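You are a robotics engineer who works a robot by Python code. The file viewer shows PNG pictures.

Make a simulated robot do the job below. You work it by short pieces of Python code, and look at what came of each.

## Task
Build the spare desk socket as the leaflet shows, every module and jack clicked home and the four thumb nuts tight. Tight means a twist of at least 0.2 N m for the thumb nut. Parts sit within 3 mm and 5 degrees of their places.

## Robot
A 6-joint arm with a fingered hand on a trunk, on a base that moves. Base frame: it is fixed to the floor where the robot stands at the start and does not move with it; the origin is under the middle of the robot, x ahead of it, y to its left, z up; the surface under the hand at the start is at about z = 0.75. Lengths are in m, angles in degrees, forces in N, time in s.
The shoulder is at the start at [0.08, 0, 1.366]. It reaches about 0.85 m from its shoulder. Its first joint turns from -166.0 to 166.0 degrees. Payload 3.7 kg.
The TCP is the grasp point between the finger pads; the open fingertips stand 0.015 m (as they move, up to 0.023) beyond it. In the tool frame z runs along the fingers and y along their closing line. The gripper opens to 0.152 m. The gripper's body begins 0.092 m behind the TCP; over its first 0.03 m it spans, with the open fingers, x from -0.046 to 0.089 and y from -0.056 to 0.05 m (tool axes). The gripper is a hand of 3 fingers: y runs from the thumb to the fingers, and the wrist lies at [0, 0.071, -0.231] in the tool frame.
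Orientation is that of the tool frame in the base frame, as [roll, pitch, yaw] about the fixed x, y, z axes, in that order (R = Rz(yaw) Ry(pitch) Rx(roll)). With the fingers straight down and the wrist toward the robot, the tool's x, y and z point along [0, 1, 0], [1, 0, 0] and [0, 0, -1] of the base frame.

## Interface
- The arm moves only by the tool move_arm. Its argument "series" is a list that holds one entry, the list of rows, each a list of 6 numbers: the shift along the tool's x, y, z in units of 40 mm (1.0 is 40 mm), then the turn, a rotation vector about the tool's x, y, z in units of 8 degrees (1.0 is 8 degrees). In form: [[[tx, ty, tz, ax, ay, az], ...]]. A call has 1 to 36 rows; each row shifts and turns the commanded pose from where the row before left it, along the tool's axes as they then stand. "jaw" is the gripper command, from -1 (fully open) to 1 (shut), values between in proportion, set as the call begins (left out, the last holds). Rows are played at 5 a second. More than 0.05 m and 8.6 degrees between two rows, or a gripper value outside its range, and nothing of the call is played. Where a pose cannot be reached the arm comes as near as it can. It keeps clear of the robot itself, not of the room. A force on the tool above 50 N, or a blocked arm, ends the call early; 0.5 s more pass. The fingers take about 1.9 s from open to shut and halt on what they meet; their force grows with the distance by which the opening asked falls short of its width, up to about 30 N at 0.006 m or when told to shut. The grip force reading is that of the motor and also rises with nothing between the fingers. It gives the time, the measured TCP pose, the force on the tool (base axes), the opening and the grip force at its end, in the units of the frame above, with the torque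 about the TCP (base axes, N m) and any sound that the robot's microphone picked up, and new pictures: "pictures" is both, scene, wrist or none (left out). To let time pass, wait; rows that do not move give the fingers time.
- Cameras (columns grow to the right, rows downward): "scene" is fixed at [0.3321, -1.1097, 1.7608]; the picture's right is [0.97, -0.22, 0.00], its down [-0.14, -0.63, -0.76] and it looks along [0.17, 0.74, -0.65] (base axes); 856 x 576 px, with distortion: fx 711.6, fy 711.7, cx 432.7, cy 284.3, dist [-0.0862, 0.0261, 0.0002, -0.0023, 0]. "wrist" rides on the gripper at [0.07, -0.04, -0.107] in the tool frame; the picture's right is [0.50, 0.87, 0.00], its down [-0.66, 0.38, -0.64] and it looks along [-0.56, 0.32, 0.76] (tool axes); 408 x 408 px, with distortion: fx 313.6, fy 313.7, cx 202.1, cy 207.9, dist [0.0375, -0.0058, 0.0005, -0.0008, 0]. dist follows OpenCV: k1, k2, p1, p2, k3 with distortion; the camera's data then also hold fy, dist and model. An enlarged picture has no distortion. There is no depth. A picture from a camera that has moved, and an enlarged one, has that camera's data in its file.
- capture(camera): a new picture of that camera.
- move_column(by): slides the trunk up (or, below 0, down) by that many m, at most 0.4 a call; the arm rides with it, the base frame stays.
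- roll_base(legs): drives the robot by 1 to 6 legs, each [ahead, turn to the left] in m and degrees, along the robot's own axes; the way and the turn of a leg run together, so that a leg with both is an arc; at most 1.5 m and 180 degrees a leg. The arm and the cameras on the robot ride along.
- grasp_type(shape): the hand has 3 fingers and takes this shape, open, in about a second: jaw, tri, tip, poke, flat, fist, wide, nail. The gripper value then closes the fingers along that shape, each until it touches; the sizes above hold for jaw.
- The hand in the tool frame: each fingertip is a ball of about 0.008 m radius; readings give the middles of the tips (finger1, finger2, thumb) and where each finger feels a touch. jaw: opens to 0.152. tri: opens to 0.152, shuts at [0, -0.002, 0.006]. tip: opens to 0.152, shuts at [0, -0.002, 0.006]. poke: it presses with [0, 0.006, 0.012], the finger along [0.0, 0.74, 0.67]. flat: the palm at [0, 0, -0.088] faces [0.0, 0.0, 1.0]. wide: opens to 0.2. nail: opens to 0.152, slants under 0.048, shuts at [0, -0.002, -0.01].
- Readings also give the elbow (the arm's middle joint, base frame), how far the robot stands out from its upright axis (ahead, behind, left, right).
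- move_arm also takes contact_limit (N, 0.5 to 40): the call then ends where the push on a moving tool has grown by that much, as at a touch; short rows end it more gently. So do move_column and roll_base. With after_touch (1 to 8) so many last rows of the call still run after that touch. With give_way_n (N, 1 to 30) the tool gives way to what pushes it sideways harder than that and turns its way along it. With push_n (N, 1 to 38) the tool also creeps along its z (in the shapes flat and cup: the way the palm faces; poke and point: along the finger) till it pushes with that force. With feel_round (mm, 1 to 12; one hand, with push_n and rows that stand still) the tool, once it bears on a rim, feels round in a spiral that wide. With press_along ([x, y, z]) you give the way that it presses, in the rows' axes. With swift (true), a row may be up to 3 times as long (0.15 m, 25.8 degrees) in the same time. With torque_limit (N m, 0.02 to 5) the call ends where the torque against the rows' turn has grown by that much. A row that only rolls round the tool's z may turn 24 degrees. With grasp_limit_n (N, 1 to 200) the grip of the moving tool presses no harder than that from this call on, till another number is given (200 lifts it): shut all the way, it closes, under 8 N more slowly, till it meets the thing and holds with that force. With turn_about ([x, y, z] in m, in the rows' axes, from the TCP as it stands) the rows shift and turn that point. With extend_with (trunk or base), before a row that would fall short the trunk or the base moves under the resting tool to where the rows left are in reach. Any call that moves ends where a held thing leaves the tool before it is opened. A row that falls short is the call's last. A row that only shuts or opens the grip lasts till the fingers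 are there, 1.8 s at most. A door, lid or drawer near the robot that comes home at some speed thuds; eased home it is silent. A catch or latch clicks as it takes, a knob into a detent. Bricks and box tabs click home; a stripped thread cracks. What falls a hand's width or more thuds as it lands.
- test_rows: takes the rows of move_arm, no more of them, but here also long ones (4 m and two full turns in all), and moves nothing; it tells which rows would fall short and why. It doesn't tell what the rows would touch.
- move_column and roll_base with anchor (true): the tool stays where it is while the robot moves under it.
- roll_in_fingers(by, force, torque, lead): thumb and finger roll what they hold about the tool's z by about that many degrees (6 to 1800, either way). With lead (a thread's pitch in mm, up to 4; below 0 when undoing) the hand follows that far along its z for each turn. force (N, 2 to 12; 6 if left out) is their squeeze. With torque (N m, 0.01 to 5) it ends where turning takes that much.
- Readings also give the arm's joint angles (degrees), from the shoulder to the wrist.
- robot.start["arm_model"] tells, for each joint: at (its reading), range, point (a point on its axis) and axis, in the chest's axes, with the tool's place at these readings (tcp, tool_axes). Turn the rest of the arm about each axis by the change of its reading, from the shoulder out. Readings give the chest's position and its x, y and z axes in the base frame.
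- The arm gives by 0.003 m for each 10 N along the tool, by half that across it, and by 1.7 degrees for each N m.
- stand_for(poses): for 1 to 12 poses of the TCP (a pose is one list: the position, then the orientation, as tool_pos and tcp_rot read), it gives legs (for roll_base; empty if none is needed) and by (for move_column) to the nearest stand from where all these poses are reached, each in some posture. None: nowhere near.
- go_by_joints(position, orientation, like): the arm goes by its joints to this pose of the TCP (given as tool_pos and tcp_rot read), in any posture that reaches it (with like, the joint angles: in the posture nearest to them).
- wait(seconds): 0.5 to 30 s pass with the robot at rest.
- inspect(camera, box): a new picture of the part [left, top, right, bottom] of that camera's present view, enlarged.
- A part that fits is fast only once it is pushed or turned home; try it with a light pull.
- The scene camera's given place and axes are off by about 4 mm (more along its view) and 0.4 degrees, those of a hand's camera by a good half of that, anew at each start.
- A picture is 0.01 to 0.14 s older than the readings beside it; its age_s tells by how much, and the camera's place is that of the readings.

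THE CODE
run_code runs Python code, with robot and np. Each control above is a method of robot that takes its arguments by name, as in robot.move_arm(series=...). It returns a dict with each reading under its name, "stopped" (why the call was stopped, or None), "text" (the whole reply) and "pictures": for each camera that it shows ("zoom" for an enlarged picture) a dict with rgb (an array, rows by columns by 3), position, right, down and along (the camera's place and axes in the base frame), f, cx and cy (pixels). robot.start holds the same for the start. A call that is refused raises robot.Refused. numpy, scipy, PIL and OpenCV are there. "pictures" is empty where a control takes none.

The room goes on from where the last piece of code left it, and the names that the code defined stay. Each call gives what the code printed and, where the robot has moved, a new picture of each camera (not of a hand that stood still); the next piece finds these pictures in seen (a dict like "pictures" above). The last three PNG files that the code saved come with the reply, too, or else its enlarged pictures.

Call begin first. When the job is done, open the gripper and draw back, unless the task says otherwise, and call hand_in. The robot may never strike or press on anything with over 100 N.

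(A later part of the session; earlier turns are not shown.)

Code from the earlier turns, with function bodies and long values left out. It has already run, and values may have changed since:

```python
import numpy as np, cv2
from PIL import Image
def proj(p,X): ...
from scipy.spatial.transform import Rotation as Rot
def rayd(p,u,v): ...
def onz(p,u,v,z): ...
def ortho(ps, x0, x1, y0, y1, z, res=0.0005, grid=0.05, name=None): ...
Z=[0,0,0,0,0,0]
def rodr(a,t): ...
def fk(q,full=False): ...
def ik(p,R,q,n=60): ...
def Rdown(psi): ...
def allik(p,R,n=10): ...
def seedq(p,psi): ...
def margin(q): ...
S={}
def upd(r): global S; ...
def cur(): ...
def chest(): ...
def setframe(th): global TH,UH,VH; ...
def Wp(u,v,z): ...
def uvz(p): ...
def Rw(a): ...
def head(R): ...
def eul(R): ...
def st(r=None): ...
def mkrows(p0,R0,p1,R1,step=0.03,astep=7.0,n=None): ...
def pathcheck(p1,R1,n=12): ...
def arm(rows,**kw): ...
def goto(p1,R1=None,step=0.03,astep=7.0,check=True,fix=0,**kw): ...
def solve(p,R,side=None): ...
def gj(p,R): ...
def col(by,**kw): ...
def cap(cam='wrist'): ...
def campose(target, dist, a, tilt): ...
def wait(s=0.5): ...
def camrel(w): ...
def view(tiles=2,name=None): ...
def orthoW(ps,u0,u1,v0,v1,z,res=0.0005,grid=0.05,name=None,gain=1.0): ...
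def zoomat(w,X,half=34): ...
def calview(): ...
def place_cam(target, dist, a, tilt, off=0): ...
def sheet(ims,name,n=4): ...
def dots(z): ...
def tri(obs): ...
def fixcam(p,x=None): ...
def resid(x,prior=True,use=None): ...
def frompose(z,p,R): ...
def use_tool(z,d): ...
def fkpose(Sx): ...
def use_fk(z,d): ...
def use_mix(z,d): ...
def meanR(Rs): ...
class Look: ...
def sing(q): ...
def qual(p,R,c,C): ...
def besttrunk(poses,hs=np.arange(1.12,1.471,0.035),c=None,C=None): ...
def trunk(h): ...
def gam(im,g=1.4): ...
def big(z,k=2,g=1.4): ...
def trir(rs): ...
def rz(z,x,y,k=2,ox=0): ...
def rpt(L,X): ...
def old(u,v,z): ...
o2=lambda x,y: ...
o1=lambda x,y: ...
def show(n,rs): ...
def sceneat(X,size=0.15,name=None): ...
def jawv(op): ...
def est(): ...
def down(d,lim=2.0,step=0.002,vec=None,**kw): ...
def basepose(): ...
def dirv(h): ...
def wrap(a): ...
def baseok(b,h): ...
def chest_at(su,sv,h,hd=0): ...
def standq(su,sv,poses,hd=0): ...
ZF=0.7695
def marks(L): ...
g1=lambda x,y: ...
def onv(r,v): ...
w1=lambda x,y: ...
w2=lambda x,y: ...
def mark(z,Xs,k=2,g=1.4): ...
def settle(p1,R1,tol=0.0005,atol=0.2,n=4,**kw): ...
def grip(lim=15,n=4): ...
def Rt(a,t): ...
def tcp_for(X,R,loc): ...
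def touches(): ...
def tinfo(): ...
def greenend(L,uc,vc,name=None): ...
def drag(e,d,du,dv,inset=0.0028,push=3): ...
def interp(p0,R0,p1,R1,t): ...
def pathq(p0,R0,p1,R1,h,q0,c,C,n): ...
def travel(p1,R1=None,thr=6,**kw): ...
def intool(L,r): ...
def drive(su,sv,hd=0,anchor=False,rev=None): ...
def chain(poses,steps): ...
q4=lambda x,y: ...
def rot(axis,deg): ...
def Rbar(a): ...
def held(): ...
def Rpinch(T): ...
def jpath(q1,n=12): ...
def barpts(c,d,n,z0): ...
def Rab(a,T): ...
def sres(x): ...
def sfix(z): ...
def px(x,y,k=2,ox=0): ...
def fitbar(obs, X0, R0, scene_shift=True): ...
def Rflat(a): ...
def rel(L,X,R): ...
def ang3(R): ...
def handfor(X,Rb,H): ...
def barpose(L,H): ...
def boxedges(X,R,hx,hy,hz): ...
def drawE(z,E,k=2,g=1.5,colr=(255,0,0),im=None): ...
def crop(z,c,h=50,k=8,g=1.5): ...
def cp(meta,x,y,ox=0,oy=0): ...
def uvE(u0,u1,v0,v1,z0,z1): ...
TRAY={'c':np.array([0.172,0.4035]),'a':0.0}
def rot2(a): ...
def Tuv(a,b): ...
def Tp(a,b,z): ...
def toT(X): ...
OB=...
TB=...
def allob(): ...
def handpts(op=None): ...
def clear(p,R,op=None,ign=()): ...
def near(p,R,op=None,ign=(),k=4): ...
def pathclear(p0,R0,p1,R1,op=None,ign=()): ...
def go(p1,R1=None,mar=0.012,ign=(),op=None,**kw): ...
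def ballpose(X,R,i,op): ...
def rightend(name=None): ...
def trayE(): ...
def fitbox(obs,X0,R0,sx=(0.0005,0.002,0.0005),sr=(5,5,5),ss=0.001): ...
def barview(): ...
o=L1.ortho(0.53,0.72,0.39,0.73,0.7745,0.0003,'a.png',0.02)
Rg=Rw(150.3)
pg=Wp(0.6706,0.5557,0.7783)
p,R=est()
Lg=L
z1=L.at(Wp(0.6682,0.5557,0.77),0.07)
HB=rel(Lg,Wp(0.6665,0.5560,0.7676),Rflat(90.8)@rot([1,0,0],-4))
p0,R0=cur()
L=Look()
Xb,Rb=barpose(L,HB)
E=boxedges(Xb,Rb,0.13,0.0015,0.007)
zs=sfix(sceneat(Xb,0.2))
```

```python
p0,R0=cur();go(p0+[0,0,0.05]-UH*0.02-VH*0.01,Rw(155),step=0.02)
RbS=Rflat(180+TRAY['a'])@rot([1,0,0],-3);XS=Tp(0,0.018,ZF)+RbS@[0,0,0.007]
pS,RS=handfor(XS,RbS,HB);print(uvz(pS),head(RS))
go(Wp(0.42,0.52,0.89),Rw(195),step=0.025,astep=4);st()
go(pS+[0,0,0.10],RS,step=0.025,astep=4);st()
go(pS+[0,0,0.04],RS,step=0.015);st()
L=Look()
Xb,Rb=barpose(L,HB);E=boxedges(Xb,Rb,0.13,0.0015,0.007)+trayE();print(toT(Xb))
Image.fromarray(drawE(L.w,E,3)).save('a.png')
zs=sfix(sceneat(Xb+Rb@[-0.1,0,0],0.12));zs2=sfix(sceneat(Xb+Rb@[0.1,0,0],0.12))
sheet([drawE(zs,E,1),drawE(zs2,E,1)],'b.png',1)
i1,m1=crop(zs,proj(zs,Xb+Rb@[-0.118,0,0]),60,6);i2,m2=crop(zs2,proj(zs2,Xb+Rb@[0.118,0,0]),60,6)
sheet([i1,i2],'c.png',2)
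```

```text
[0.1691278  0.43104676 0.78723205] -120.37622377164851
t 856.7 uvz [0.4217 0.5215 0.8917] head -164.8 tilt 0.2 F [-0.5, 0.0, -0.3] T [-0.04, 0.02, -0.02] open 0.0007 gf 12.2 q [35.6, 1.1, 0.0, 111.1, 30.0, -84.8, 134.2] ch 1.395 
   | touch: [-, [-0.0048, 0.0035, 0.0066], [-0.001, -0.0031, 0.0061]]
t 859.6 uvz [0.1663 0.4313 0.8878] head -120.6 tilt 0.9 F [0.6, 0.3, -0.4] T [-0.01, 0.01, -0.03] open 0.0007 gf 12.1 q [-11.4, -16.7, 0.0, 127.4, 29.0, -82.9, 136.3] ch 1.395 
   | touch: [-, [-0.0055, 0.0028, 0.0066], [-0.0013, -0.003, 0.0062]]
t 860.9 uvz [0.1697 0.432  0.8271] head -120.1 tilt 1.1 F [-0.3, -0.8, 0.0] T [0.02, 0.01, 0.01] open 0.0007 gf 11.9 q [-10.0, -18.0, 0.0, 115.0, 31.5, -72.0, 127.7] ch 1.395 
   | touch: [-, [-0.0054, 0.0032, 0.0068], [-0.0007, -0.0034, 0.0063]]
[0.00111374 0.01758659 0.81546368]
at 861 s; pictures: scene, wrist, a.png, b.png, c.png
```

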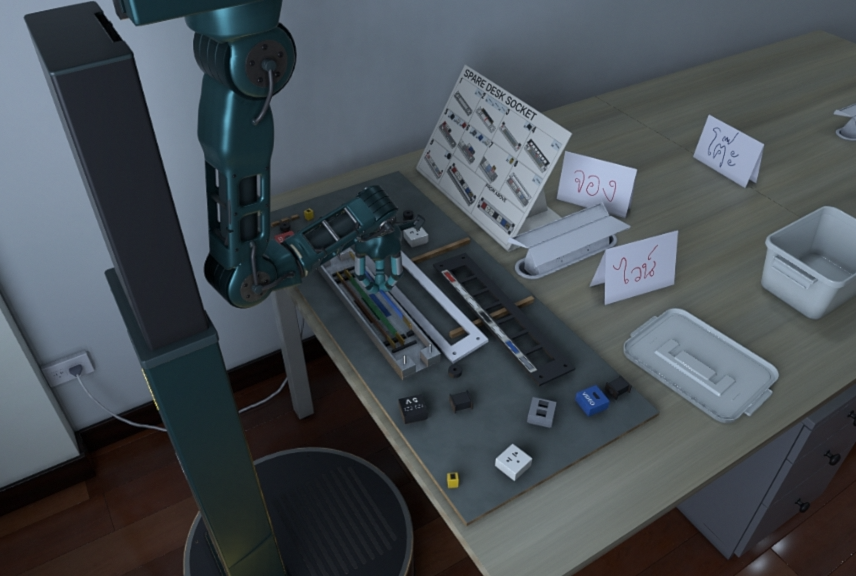

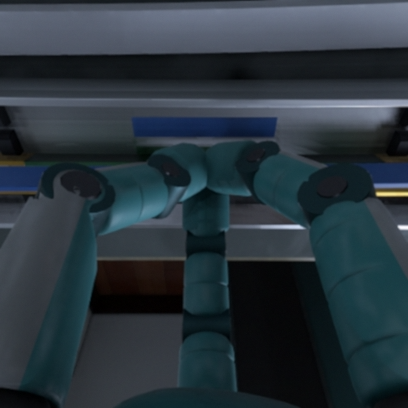

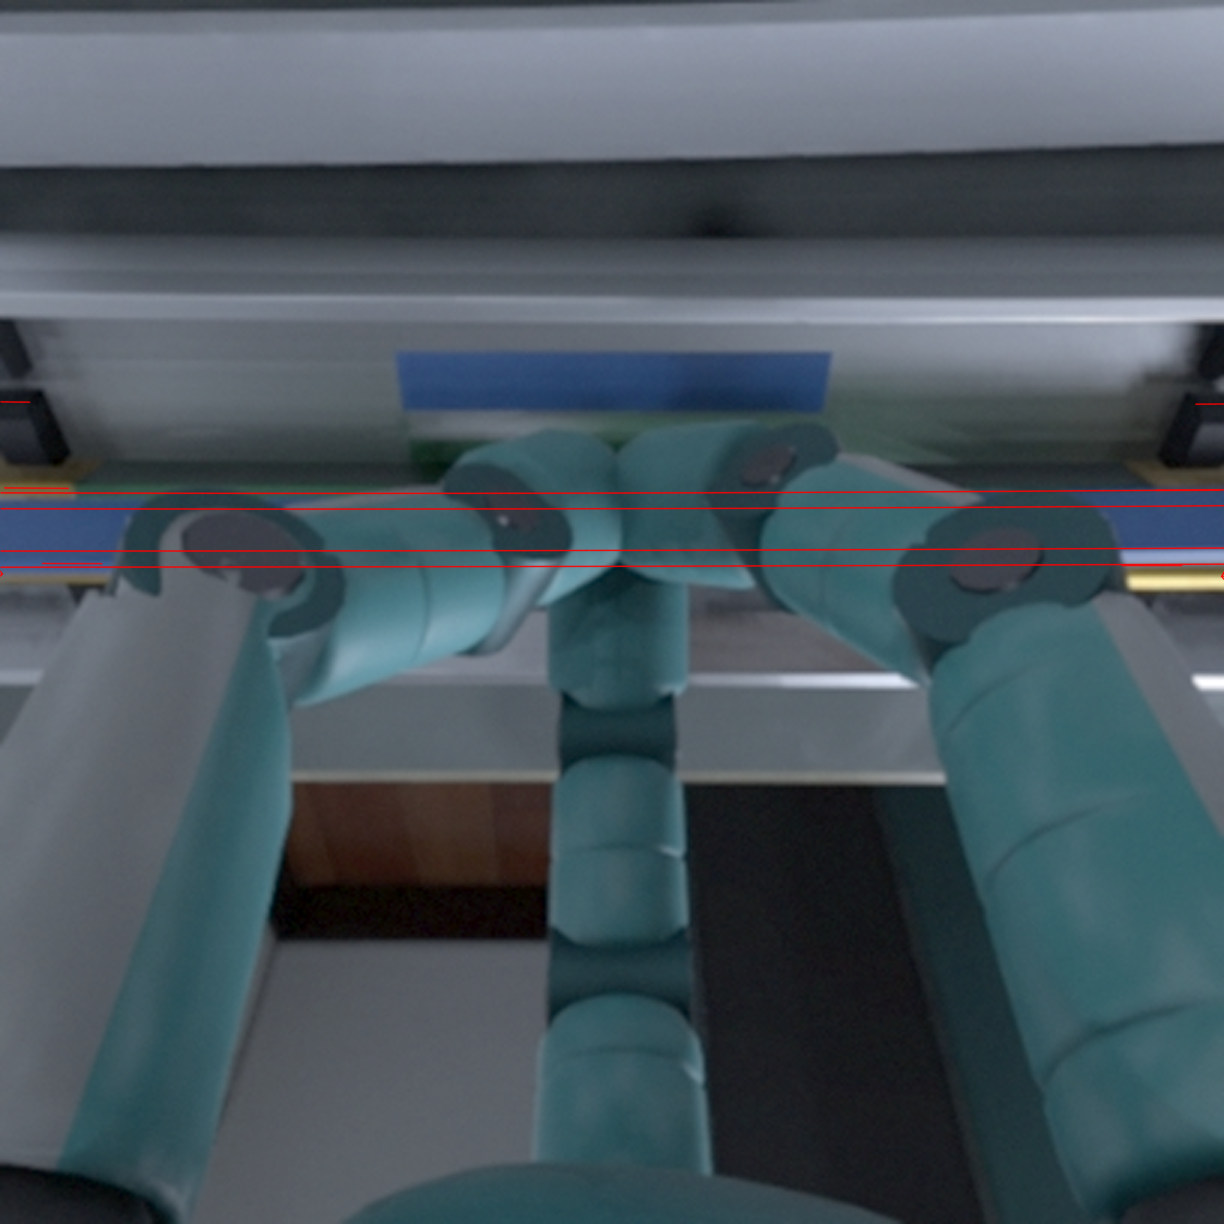

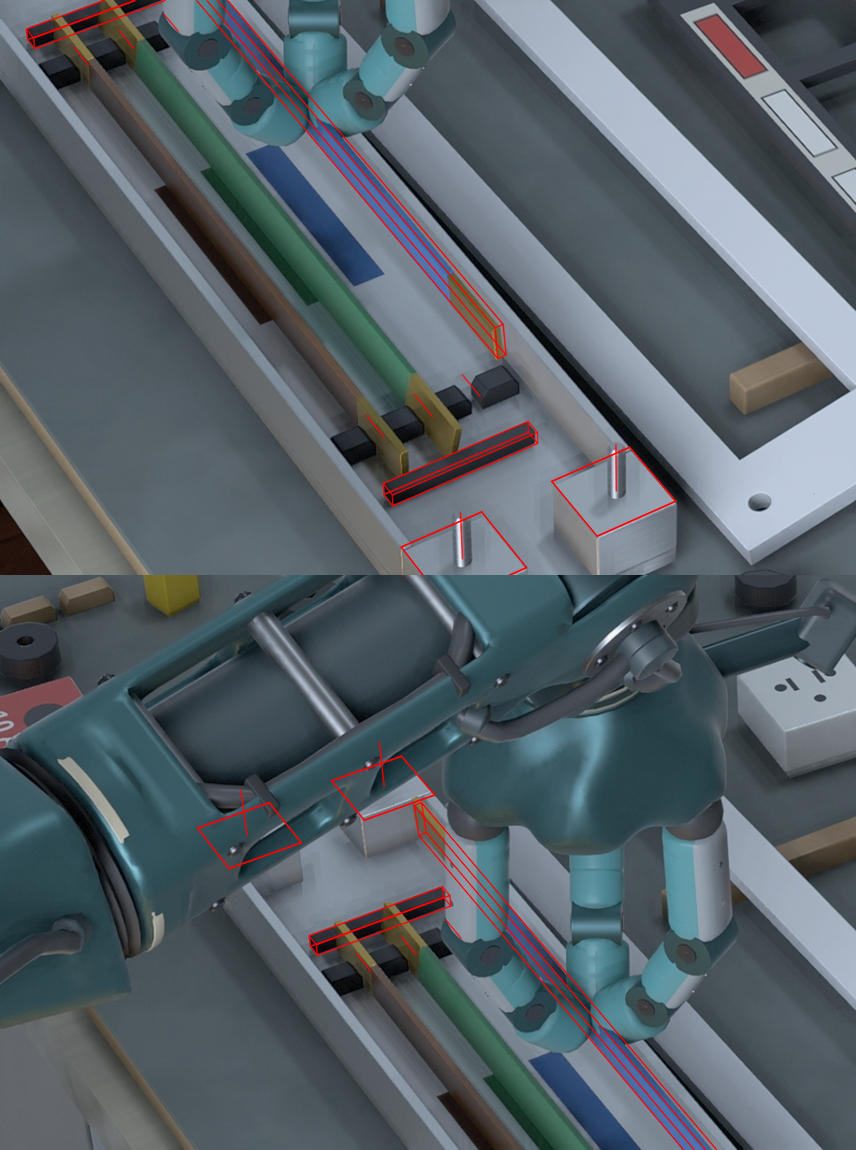

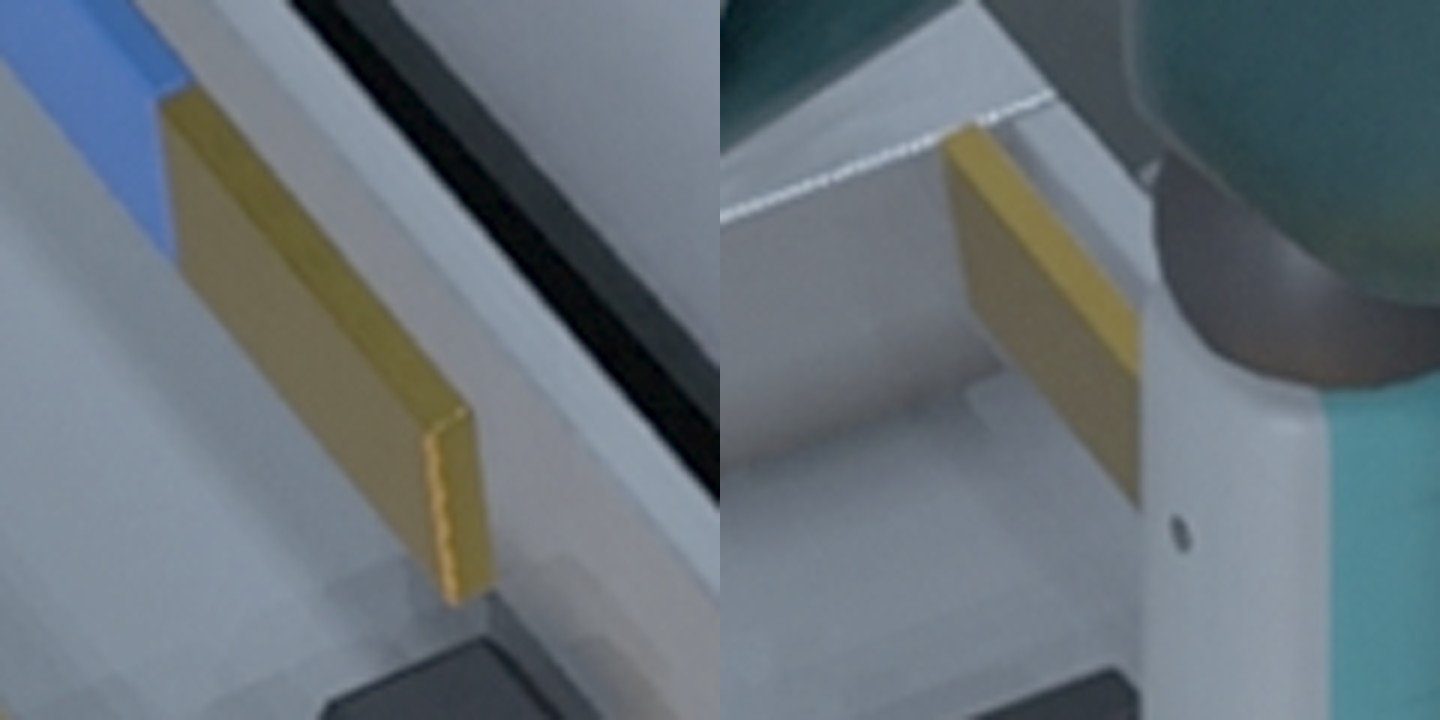

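```python
obs=[(zs,[-0.13,0.0015,0.007],cp(m1,428,434),1),(zs,[-0.13,-0.0015,0.007],cp(m1,471,408),1),(zs,[-0.13,0.0015,-0.007],cp(m1,451,609),1),(zs,[-0.13,-0.0015,-0.007],cp(m1,496,586),1),
(zs2,[0.13,0.0015,0.007],cp(m2,941,143,720),1),(zs2,[0.13,-0.0015,0.007],cp(m2,977,122,720),1),(zs2,[0.13,0.0015,-0.007],cp(m2,969,305,720),1)]
X2,R2=fitbox(obs,Xb,Rb,sx=(0.0005,0.0007,0.0005),sr=(5,0.4,0.5));print(toT(X2),ang3(R2@rot([0,0,1],180)),'was',toT(Xb),ang3(Rb@rot([0,0,1],180)))
HB=rel(L,X2,R2)
Image.fromarray(drawE(L.w,boxedges(X2,R2,0.13,0.0015,0.007),3)[300:800]).save('b.png')
RbS=Rflat(180+TRAY['a'])@rot([1,0,0],-3);XS=Tp(0,0.018,ZF)+RbS@[0,0,0.007]
pS,RS=handfor(XS,RbS,HB);print(uvz(pS),head(RS),np.degrees(np.arccos(-RS[2,2])))
TB['green']=(0,0.002,0,0.13,0.0015,0.7835)
for dz in(0.01,0.008,0.006,0.004): print(dz,near(pS+[0,0,dz],RS,k=2),near(pS+[0,0,dz],RS,0.008,k=2))
```

```text
res [-0.4 -0.3  0.3 -0.  -0.2 -0.   0.2 -0.2 -0.7 -0.4  0.6 -0.2  0.4  1.4
 -0.5  0.4  0.6  0.3  0.2  0.3 -0.4 -2.2 -0.2]
[0.00098621 0.01742297 0.81561715] [5.15 1.12 0.  ] was [0.00111374 0.01758659 0.81546368] [3.03 0.22 0.05]
[0.16908667 0.43160054 0.7869187 ] -120.28318007507691 3.1804853944885463
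0.01 [('green', 2.1), ('t_far', 3.7)] [('t_far', 0.9), ('green', 1.0)]
0.008 [('green', 0.9), ('t_far', 2.9)] [('green', -0.5), ('t_far', 0.0)]
0.006 [('green', -0.0), ('t_far', 2.2)] [('green', -1.7), ('t_far', -0.6)]
0.004 [('green', -0.6), ('t_far', 1.6)] [('green', -2.6), ('t_far', -1.1)]
at 861 s; pictures: b.png
```

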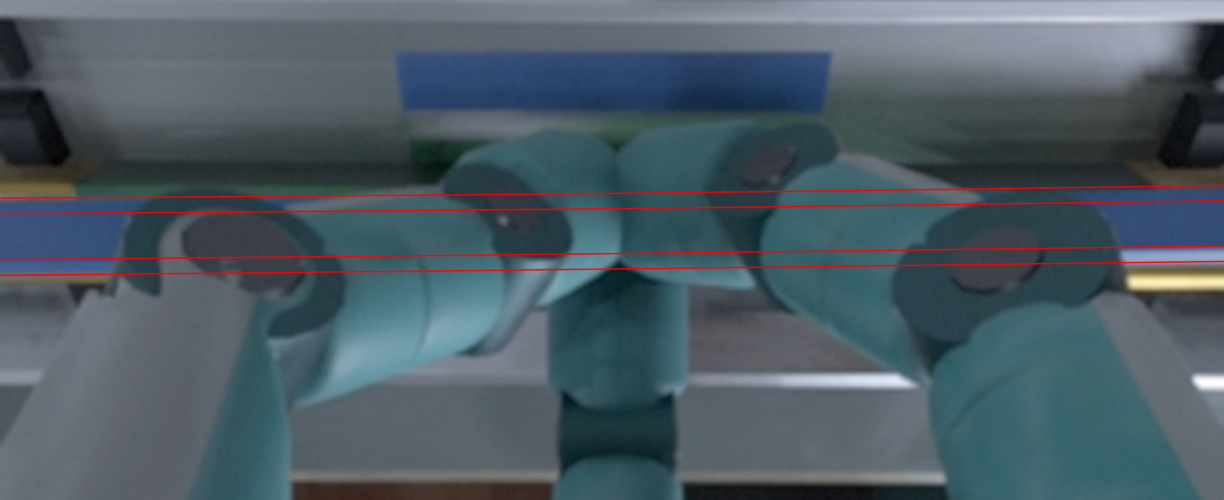

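```python
goto(pS+[0,0,0.02],RS,step=0.01,astep=2)
L=settle(pS+[0,0,0.011],RS,n=3,contact_limit=2);st()
def barview2():
    Xb,Rb=barpose(L,HB);print('bar',np.round(toT(Xb),4),ang3(Rb@rot([0,0,1],180)),near(L.p,L.R,k=2))
    E=boxedges(Xb,Rb,0.13,0.0015,0.007)+trayE();ims=[];raw=[]
    for s_ in(1,-1):
        zs=sfix(sceneat(Xb+Rb@[0.1*s_,0,0],0.12));i1,m1=crop(zs,proj(zs,Xb+Rb@[0.12*s_,0.005,0]),102,4)
        im=drawE(zs,E,4);x0,y0,k=m1;ims.append(im[y0*4:y0*4+816,x0*4:x0*4+816]);raw.append(i1)
    sheet(ims+raw,'a.png',2)
barview2()
```

```text
settle 2 err uvz mm [0.4 0.4 0.1] rot [ 0.28 -0.09 -0.03]
t 865.1 uvz [0.1678 0.4316 0.7984] head -120.3 tilt 3.4 F [-0.03, -0.09, -0.93] T [0.0, -0.02, -0.01] open 0.0007 gf 12.2 q [-10.9, -15.8, 0.0, 107.8, 31.0, -69.4, 127.2] ch 1.395 
   | touch: [-, [-0.0055, 0.0033, 0.0075], [-0.0012, -0.0025, 0.0057]]
bar [-4.000e-04  1.720e-02  7.874e-01] [ 2.72  0.09 -0.07] [('green', 2.4), ('t_far', 4.3)]
at 865 s; pictures: scene, wrist, a.png
```

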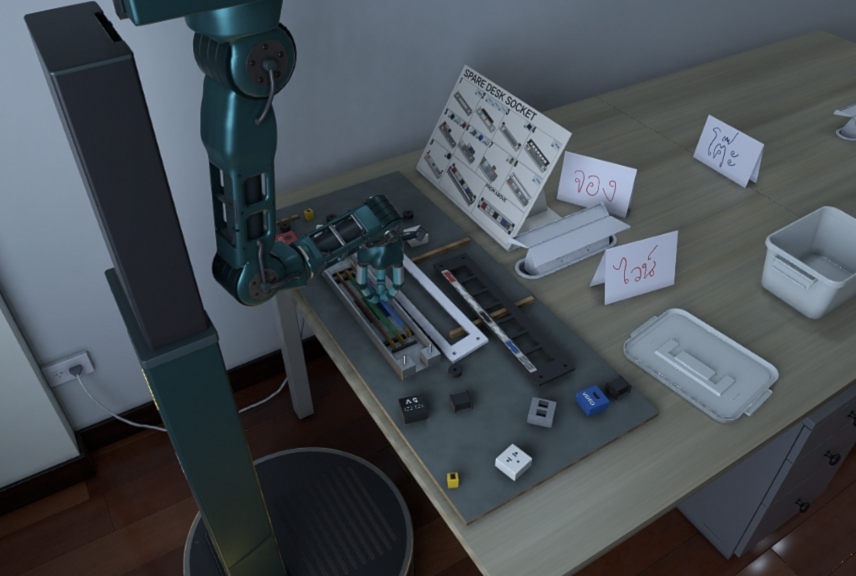

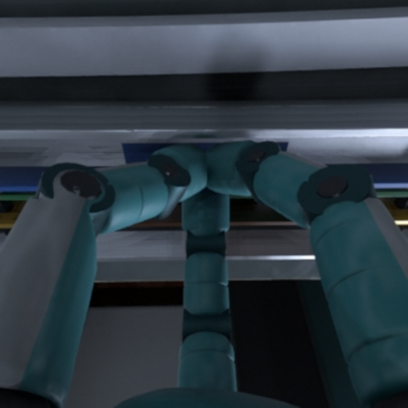

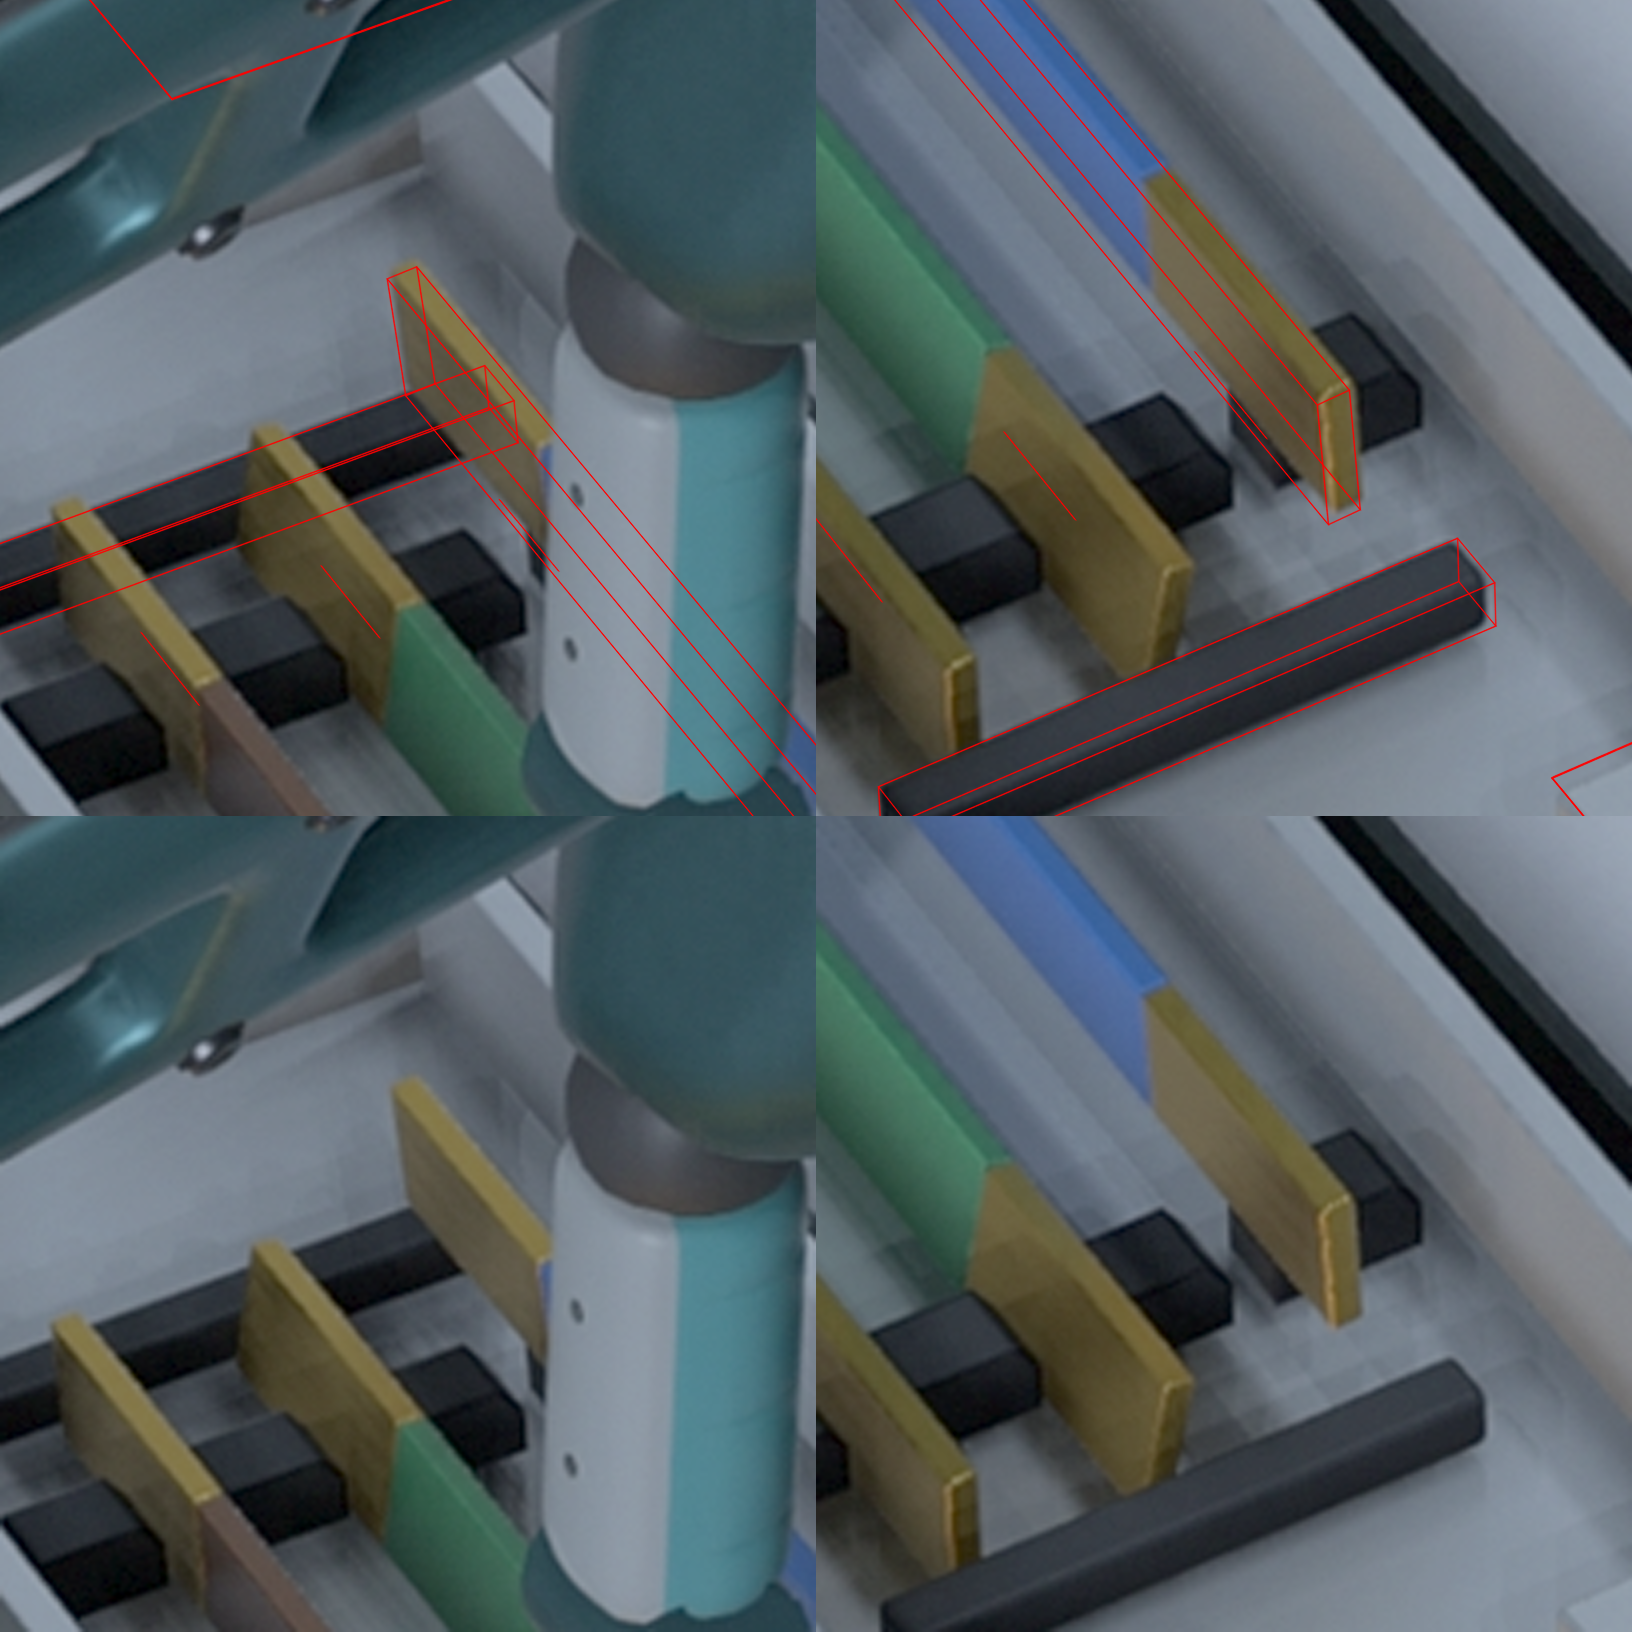

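```python
arm(mkrows(L.p,L.R,pS-VH*0.0003+[0,0,0.0042],RS,n=6)+[Z],contact_limit=1.5);st();tinfo()
L=Look();barview2()
```

```text
t 866.9 uvz [0.1699 0.4311 0.792 ] head -120.8 tilt 3.1 F [0.2, -0.3, -0.6] T [0.04, 0.01, -0.03] open 0.0007 gf 12.4 q [-11.4, -16.1, 0.0, 106.6, 30.7, -67.3, 127.1] ch 1.395 
   | touch: [-, [-0.0045, 0.0029, 0.0075], [-0.0003, -0.0032, 0.0056]]
  finger 1 touch uvz [0.1697 0.4253 0.7845] from ball mm [ 0.9  4.3 -1.2]
  finger 2 touch uvz [0.1666 0.4321 0.786 ] from ball mm [ 3.  -2.1 -0.8]
bar [1.000e-04 1.680e-02 7.814e-01] [ 3.1  -0.16 -0.54] [('green', -1.2), ('t_far', 2.7)]
at 867 s; pictures: scene, wrist, a.png
```

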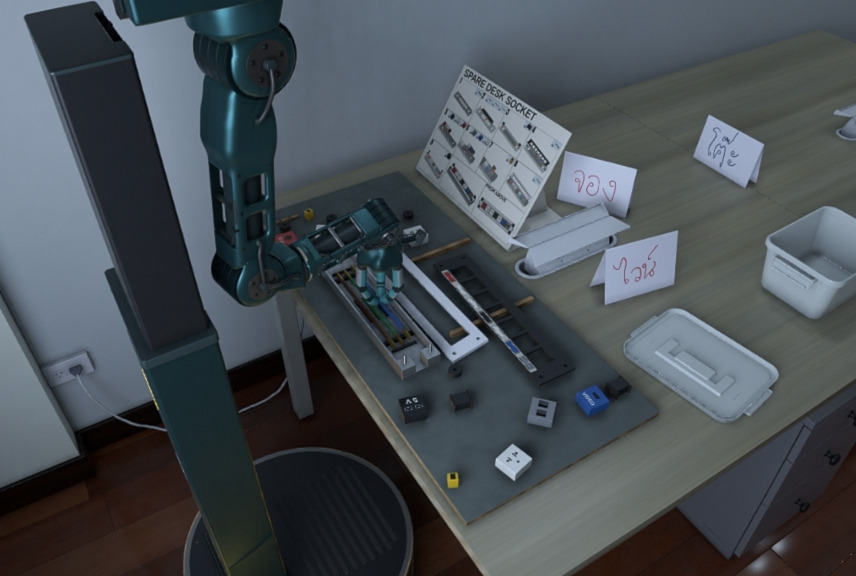

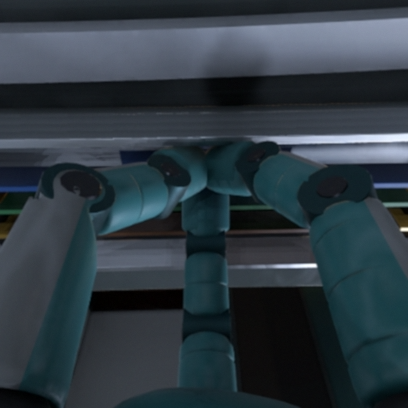

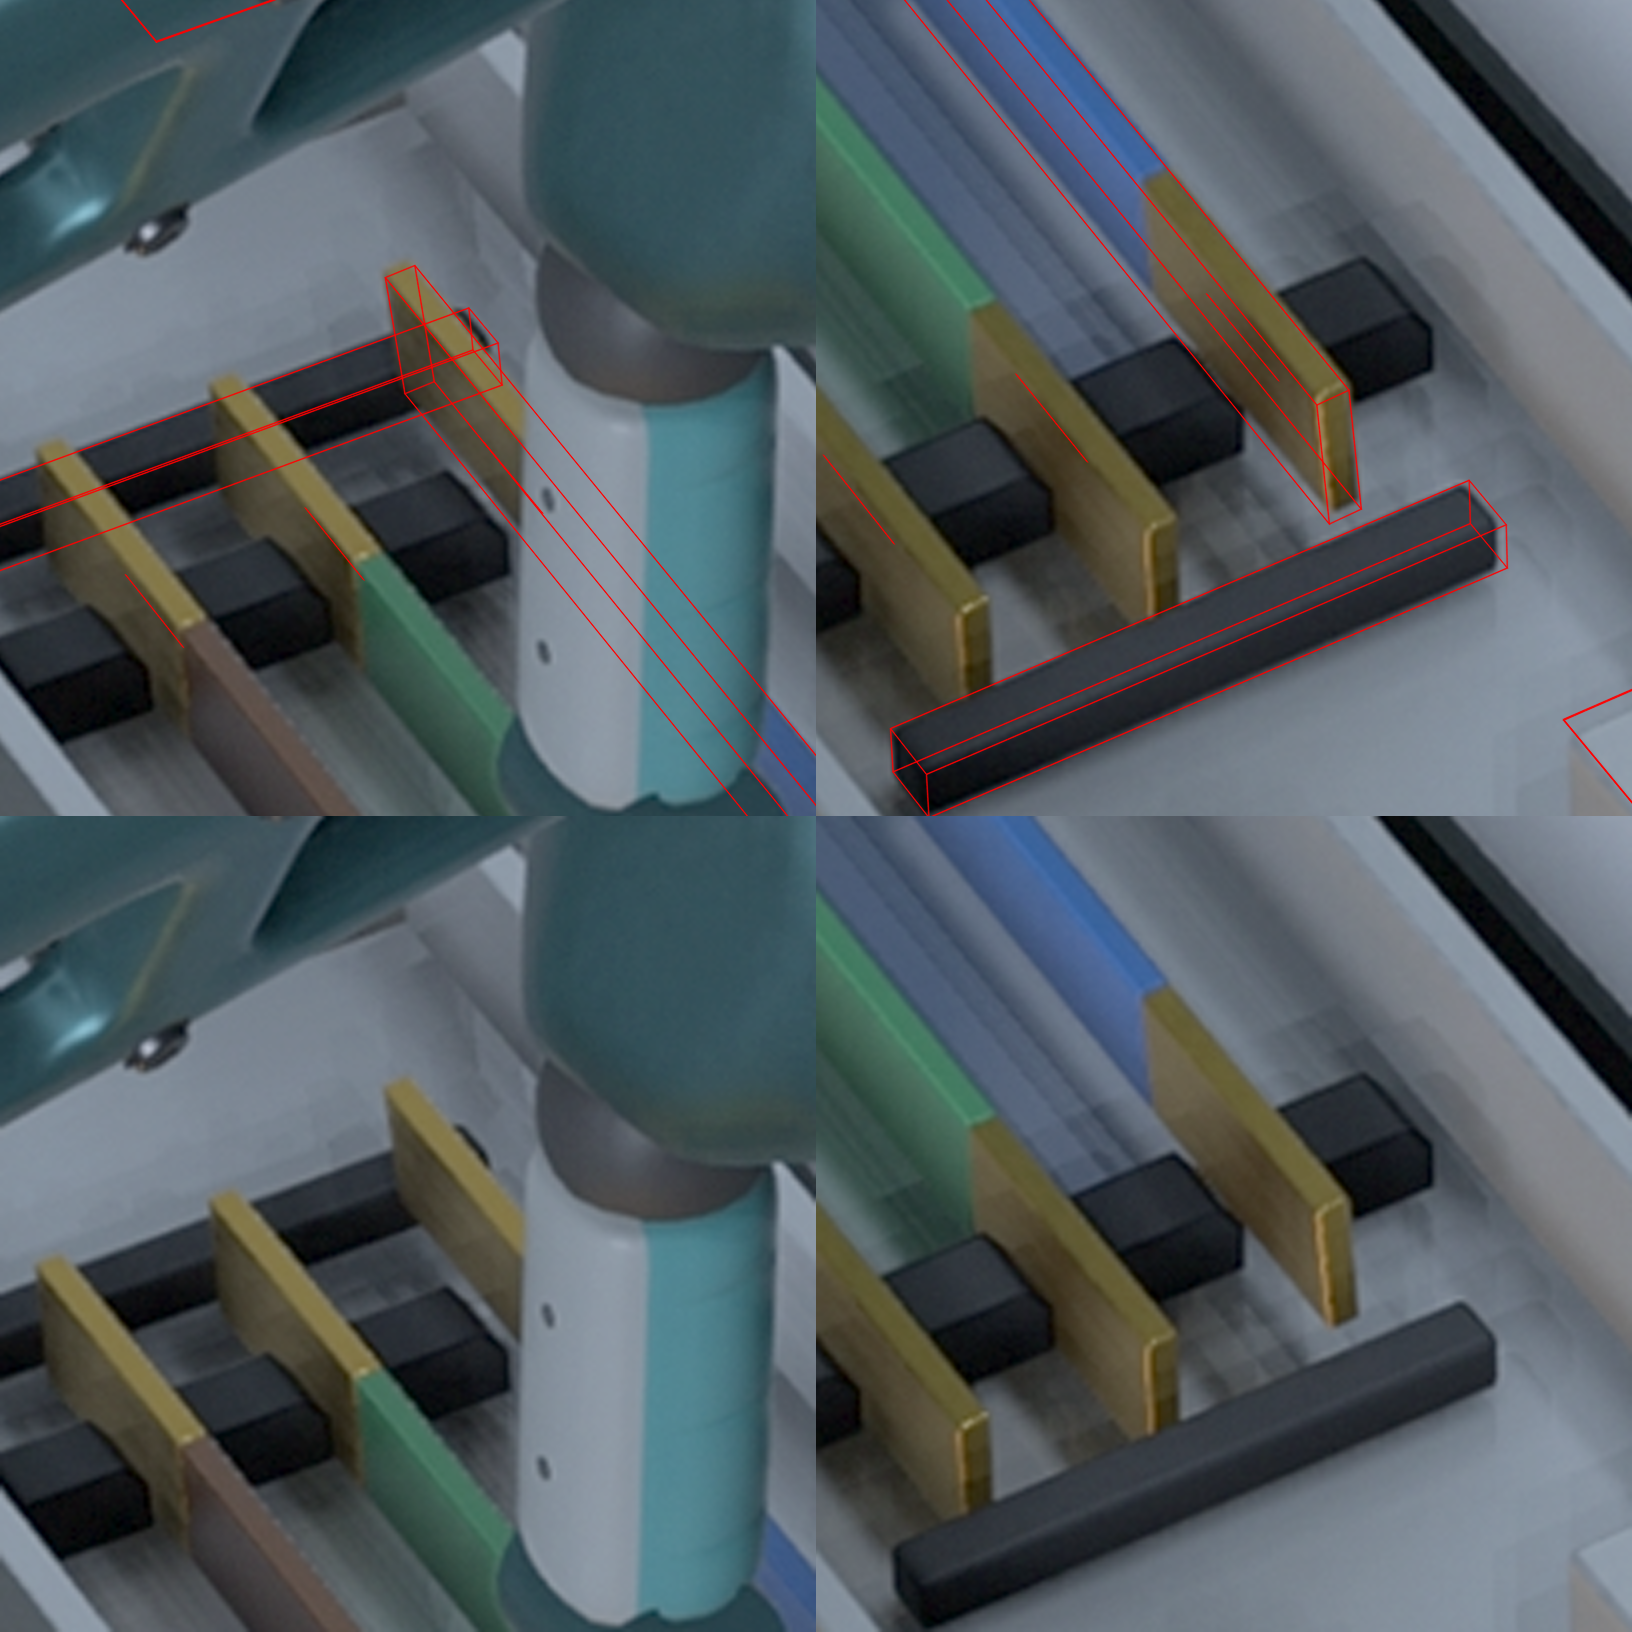

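```python
arm(mkrows(L.p,L.R,L.p+VH*0.0014+[0,0,0.0006],RS,n=1)+[Z]);p,R=est();print(np.round(uvz(p-L.p)*1000,1))
arm([Z]*4,jaw=jawv(0.0085));st();tinfo()
i0=rightend()
p0,R0=cur();goto(p0+[0,0,0.03],R0,step=0.006);st()
TB['green']=(0,0,0,0.13,0.0015,0.7835);TB['bluebar']=(0,0.018,0,0.13,0.0015,0.7835)
def bothends(name='a.png'):
    ims=[]
    for s_ in(-1,1):
        zs=sfix(sceneat(Tp(0.11*s_,0,0.777),0.12));ims.append(crop(zs,proj(zs,Tp(0.12*s_,0,0.7755)),102,4)[0])
    sheet(ims,name,2)
bothends()
```

```text
[-0.2  1.7  0. ]
t 869.3 uvz [0.1679 0.4316 0.7931] head -120.2 tilt 3.1 F [-0.91, -0.01, 0.16] T [-0.02, -0.03, -0.01] open 0.0092 gf 0.1 q [-11.4, -15.9, 0.0, 106.7, 30.8, -67.8, 126.9] ch 1.395 
   | touch: [[0.0225, 0.0062, 0.005], -, -]
  finger 0 touch uvz [0.1849 0.4475 0.7873] from ball mm [ 6.4 10.2  0.3]
t 870.8 uvz [0.1687 0.4336 0.8228] head -120.2 tilt 3.0 F [-0.1, 0.2, -0.3] T [-0.02, -0.01, -0.01] open 0.0092 gf 0.1 q [-11.3, -15.9, 0.0, 113.1, 29.7, -73.4, 130.1] ch 1.395
at 871 s; pictures: scene, wrist, a.png
```

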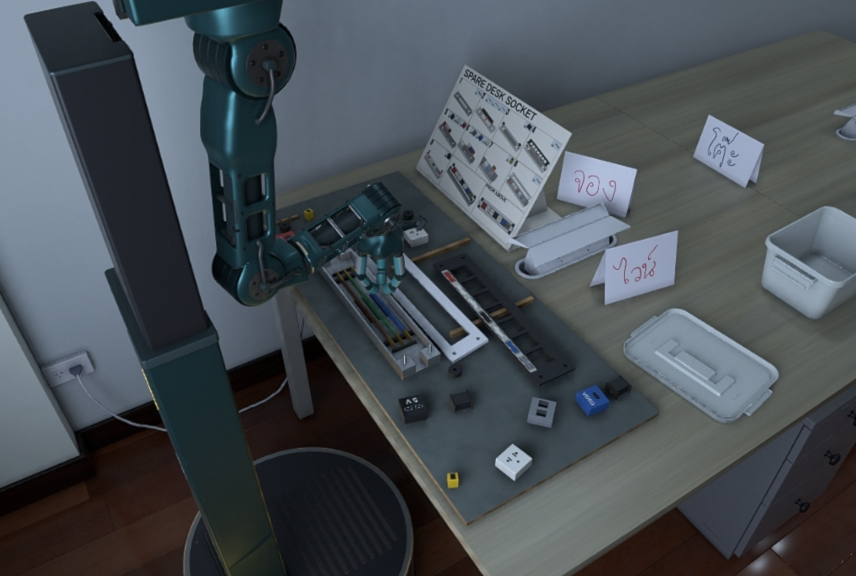

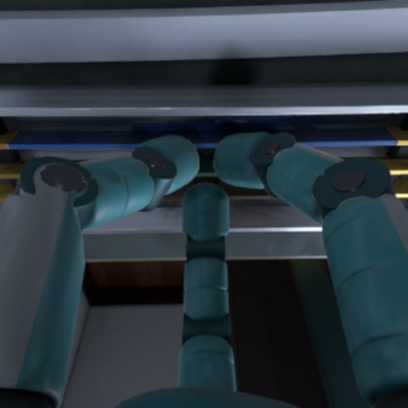

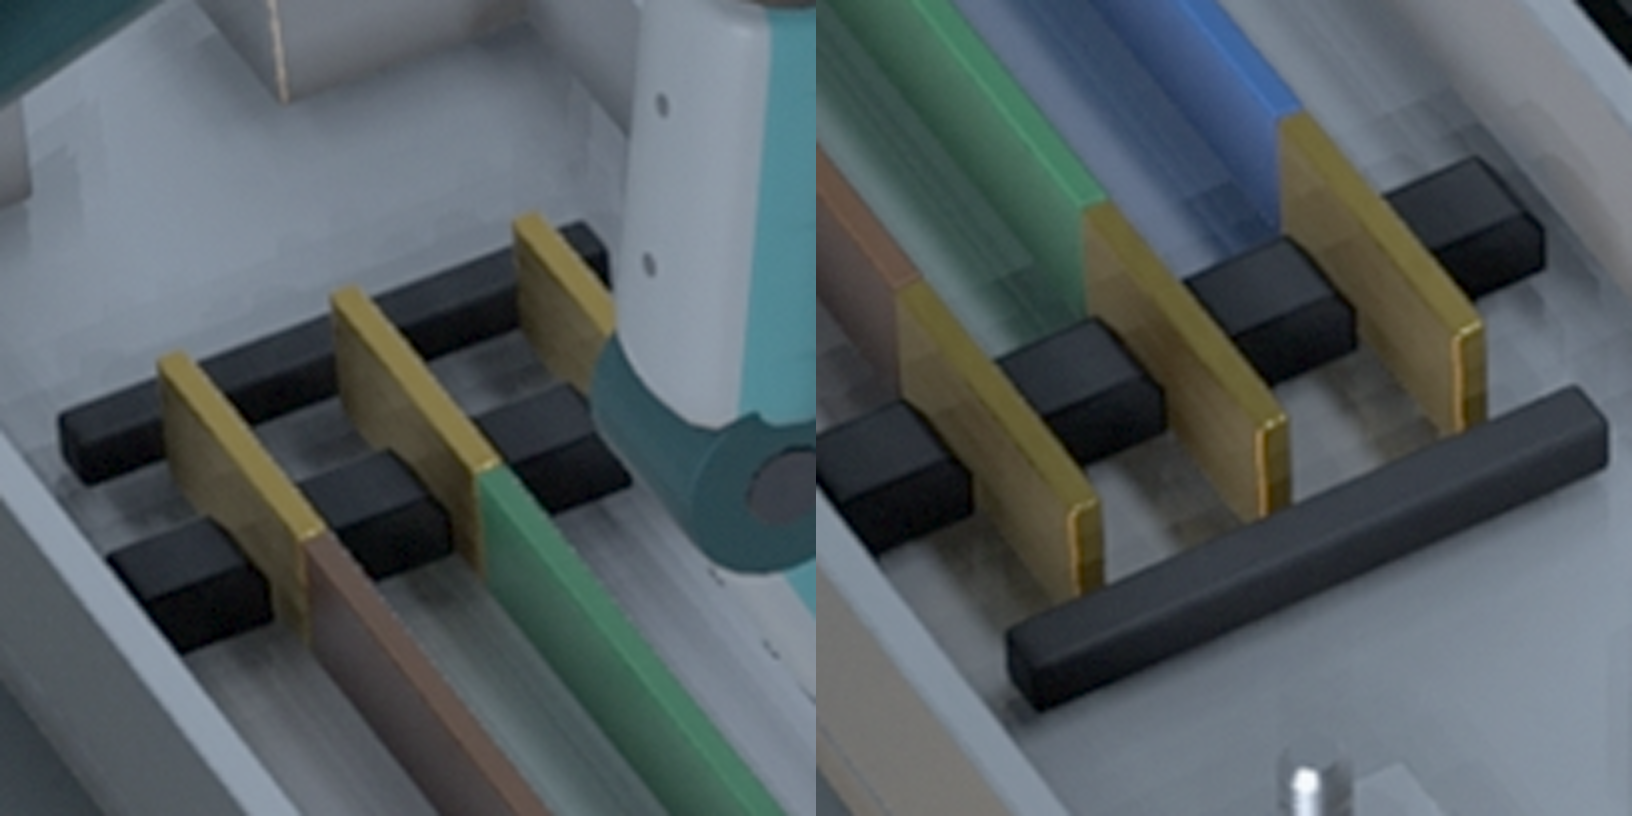

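```python
p0,R0=cur();go(p0+[0,0,0.08],R0);arm([Z]*2,jaw=jawv(0.10))
G=Wp(0.478,0.427,0.775)
p,R=place_cam(G,0.22,-165,30,8);print(np.round(uvz(p),3),near(p,R,k=1),besttrunk([(p,R)]))
go(p,R);L1=Look();st()
za=L1.at(G,0.07)
o=L1.ortho(0.438,0.52,0.386,0.468,0.781,0.0001,None,0.01)
zs=sfix(sceneat(G,0.1));i1,m1=crop(zs,proj(zs,G),136,3)
sheet([big(za,2,1.9),gam(o[:816,:816],1.6),gam(i1,1.3)],'a.png',2)
import os,glob
print(sorted(glob.glob('*.png'),key=os.path.getmtime)[:60])
```

```text
[0.471 0.421 0.862] [('black', 37.0)] (np.float64(1.4699999999999993), [-1.0, -1.0, -1.0, -1.0, 4.0, 10.0, 17.0, 24.0, 32.0, 38.0, 38.0])
t 874.9 uvz [0.2331 0.4315 0.8936] head -129.4 tilt 4.6 F [-0.23, 0.05, -0.28] T [0.0, -0.01, -0.01] open 0.0996 gf 0.0 q [2.6, -21.8, 0.0, 132.5, 28.2, -82.3, 128.8] ch 1.395 
numpy/_core/fromnumeric.py:3860: RuntimeWarning: Mean of empty slice.
  return _methods._mean(a, axis=axis, dtype=dtype,
numpy/_core/_methods.py:144: RuntimeWarning: invalid value encountered in scalar divide
  ret = ret.dtype.type(ret / rcount)
Traceback (most recent call last):
  File "code131", line 6, in <module>
    o=L1.ortho(0.438,0.52,0.386,0.468,0.781,0.0001,None,0.01)
  File "code16", line 34, in ortho
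    if new: s.region(u0,u1,v0,v1,z,res)
            ~~~~~~~~^^^^^^^^^^^^^^^^^^^
  File "code16", line 25, in region
    lo=np.maximum(uv.min(0)-2,0);hi=np.minimum(uv.max(0)+2,408)
                  ~~~~~~^^^
ValueError: zero-size array to reduction operation minimum which has no identity
at 875 s; pictures: scene, wrist, 1297_zoom.png
```

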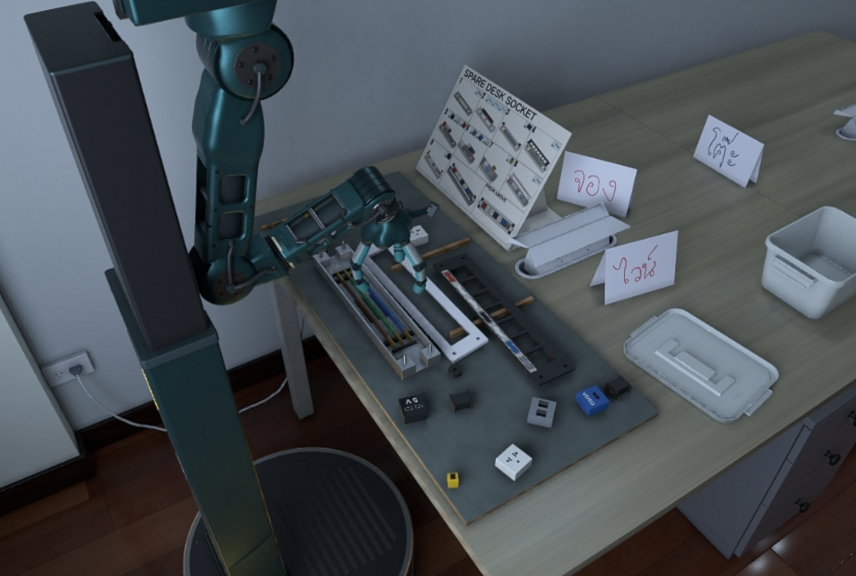

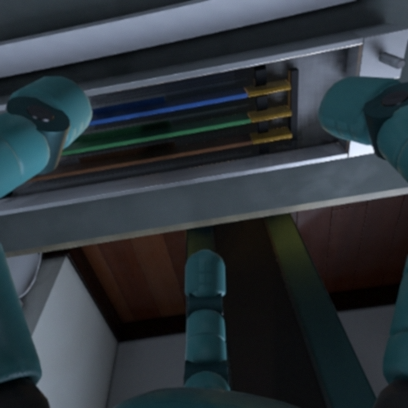

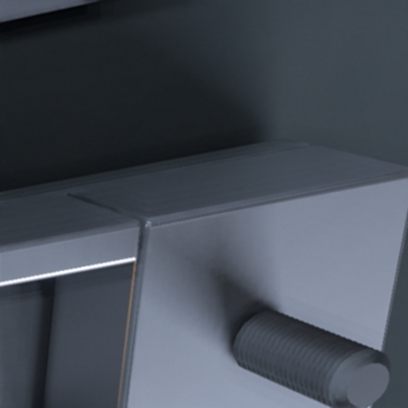

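```python
print(robot.test_rows(series=[mkrows(*cur(),p,R,0.03,7)])['text'][:900])
def go(p1,R1=None,mar=0.012,ign=(),op=None,**kw):
    p0,R0=cur();R1=R0 if R1 is None else R1;p1=np.asarray(p1,float)
    c0=min(clear(p0,R0,op,ign).values());b=pathclear(p0,R0,p1,R1,op,ign)
    assert b[0]>=min(mar,c0-0.0005),('too near',b)
    r=travel(p1,R1,**kw);assert not r['stopped'],r['stopped']
    pe,Re=cur();assert np.linalg.norm(pe-p1)<0.008 and np.degrees(Rot.from_matrix(Re.T@R1).magnitude())<3,('fell short',uvz(pe),r['text'][-500:])
    return r
go(Wp(0.30,0.52,0.91),Rw(-140))
go(p,R);L1=Look();st()
za=L1.at(G,0.07)
o=L1.ortho(0.438,0.52,0.386,0.468,0.781,0.0001,None,0.01)
zs=sfix(sceneat(G,0.1));i1,m1=crop(zs,proj(zs,G),136,3)
sheet([big(za,2,1.9),gam(o[:816,:816],1.6),gam(i1,1.3)],'a.png',2)
import os,glob
print([f for f in sorted(glob.glob('*.png'),key=os.path.getmtime) if not f[0].isdigit()])
```

```text
would fall short: row 1, 2, 3, 4, 5, 6, 7, 8, 9 (row 1: the arm would meet the robot's body; short by 0.027 m and 5.0 degrees; another posture of the arm reaches the last pose; with extend_with the robot looks for a place from which the rows are in reach)
fingertips at the last pose, as now bent (base frame): [[0.554, -0.366, 0.871], [0.509, -0.288, 0.828], [0.599, -0.275, 0.872]]
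t 878.8 uvz [0.4709 0.422  0.8604] head -161.1 tilt 30.2 F [-0.04, -0.27, 0.15] T [-0.01, 0.01, 0.0] open 0.0997 gf 0.0 q [66.2, -23.8, 0.0, 115.7, 55.9, -66.4, 76.8] ch 1.395 
['c.png', 'b.png', 'a.png']
at 879 s; pictures: scene, wrist, a.png
```

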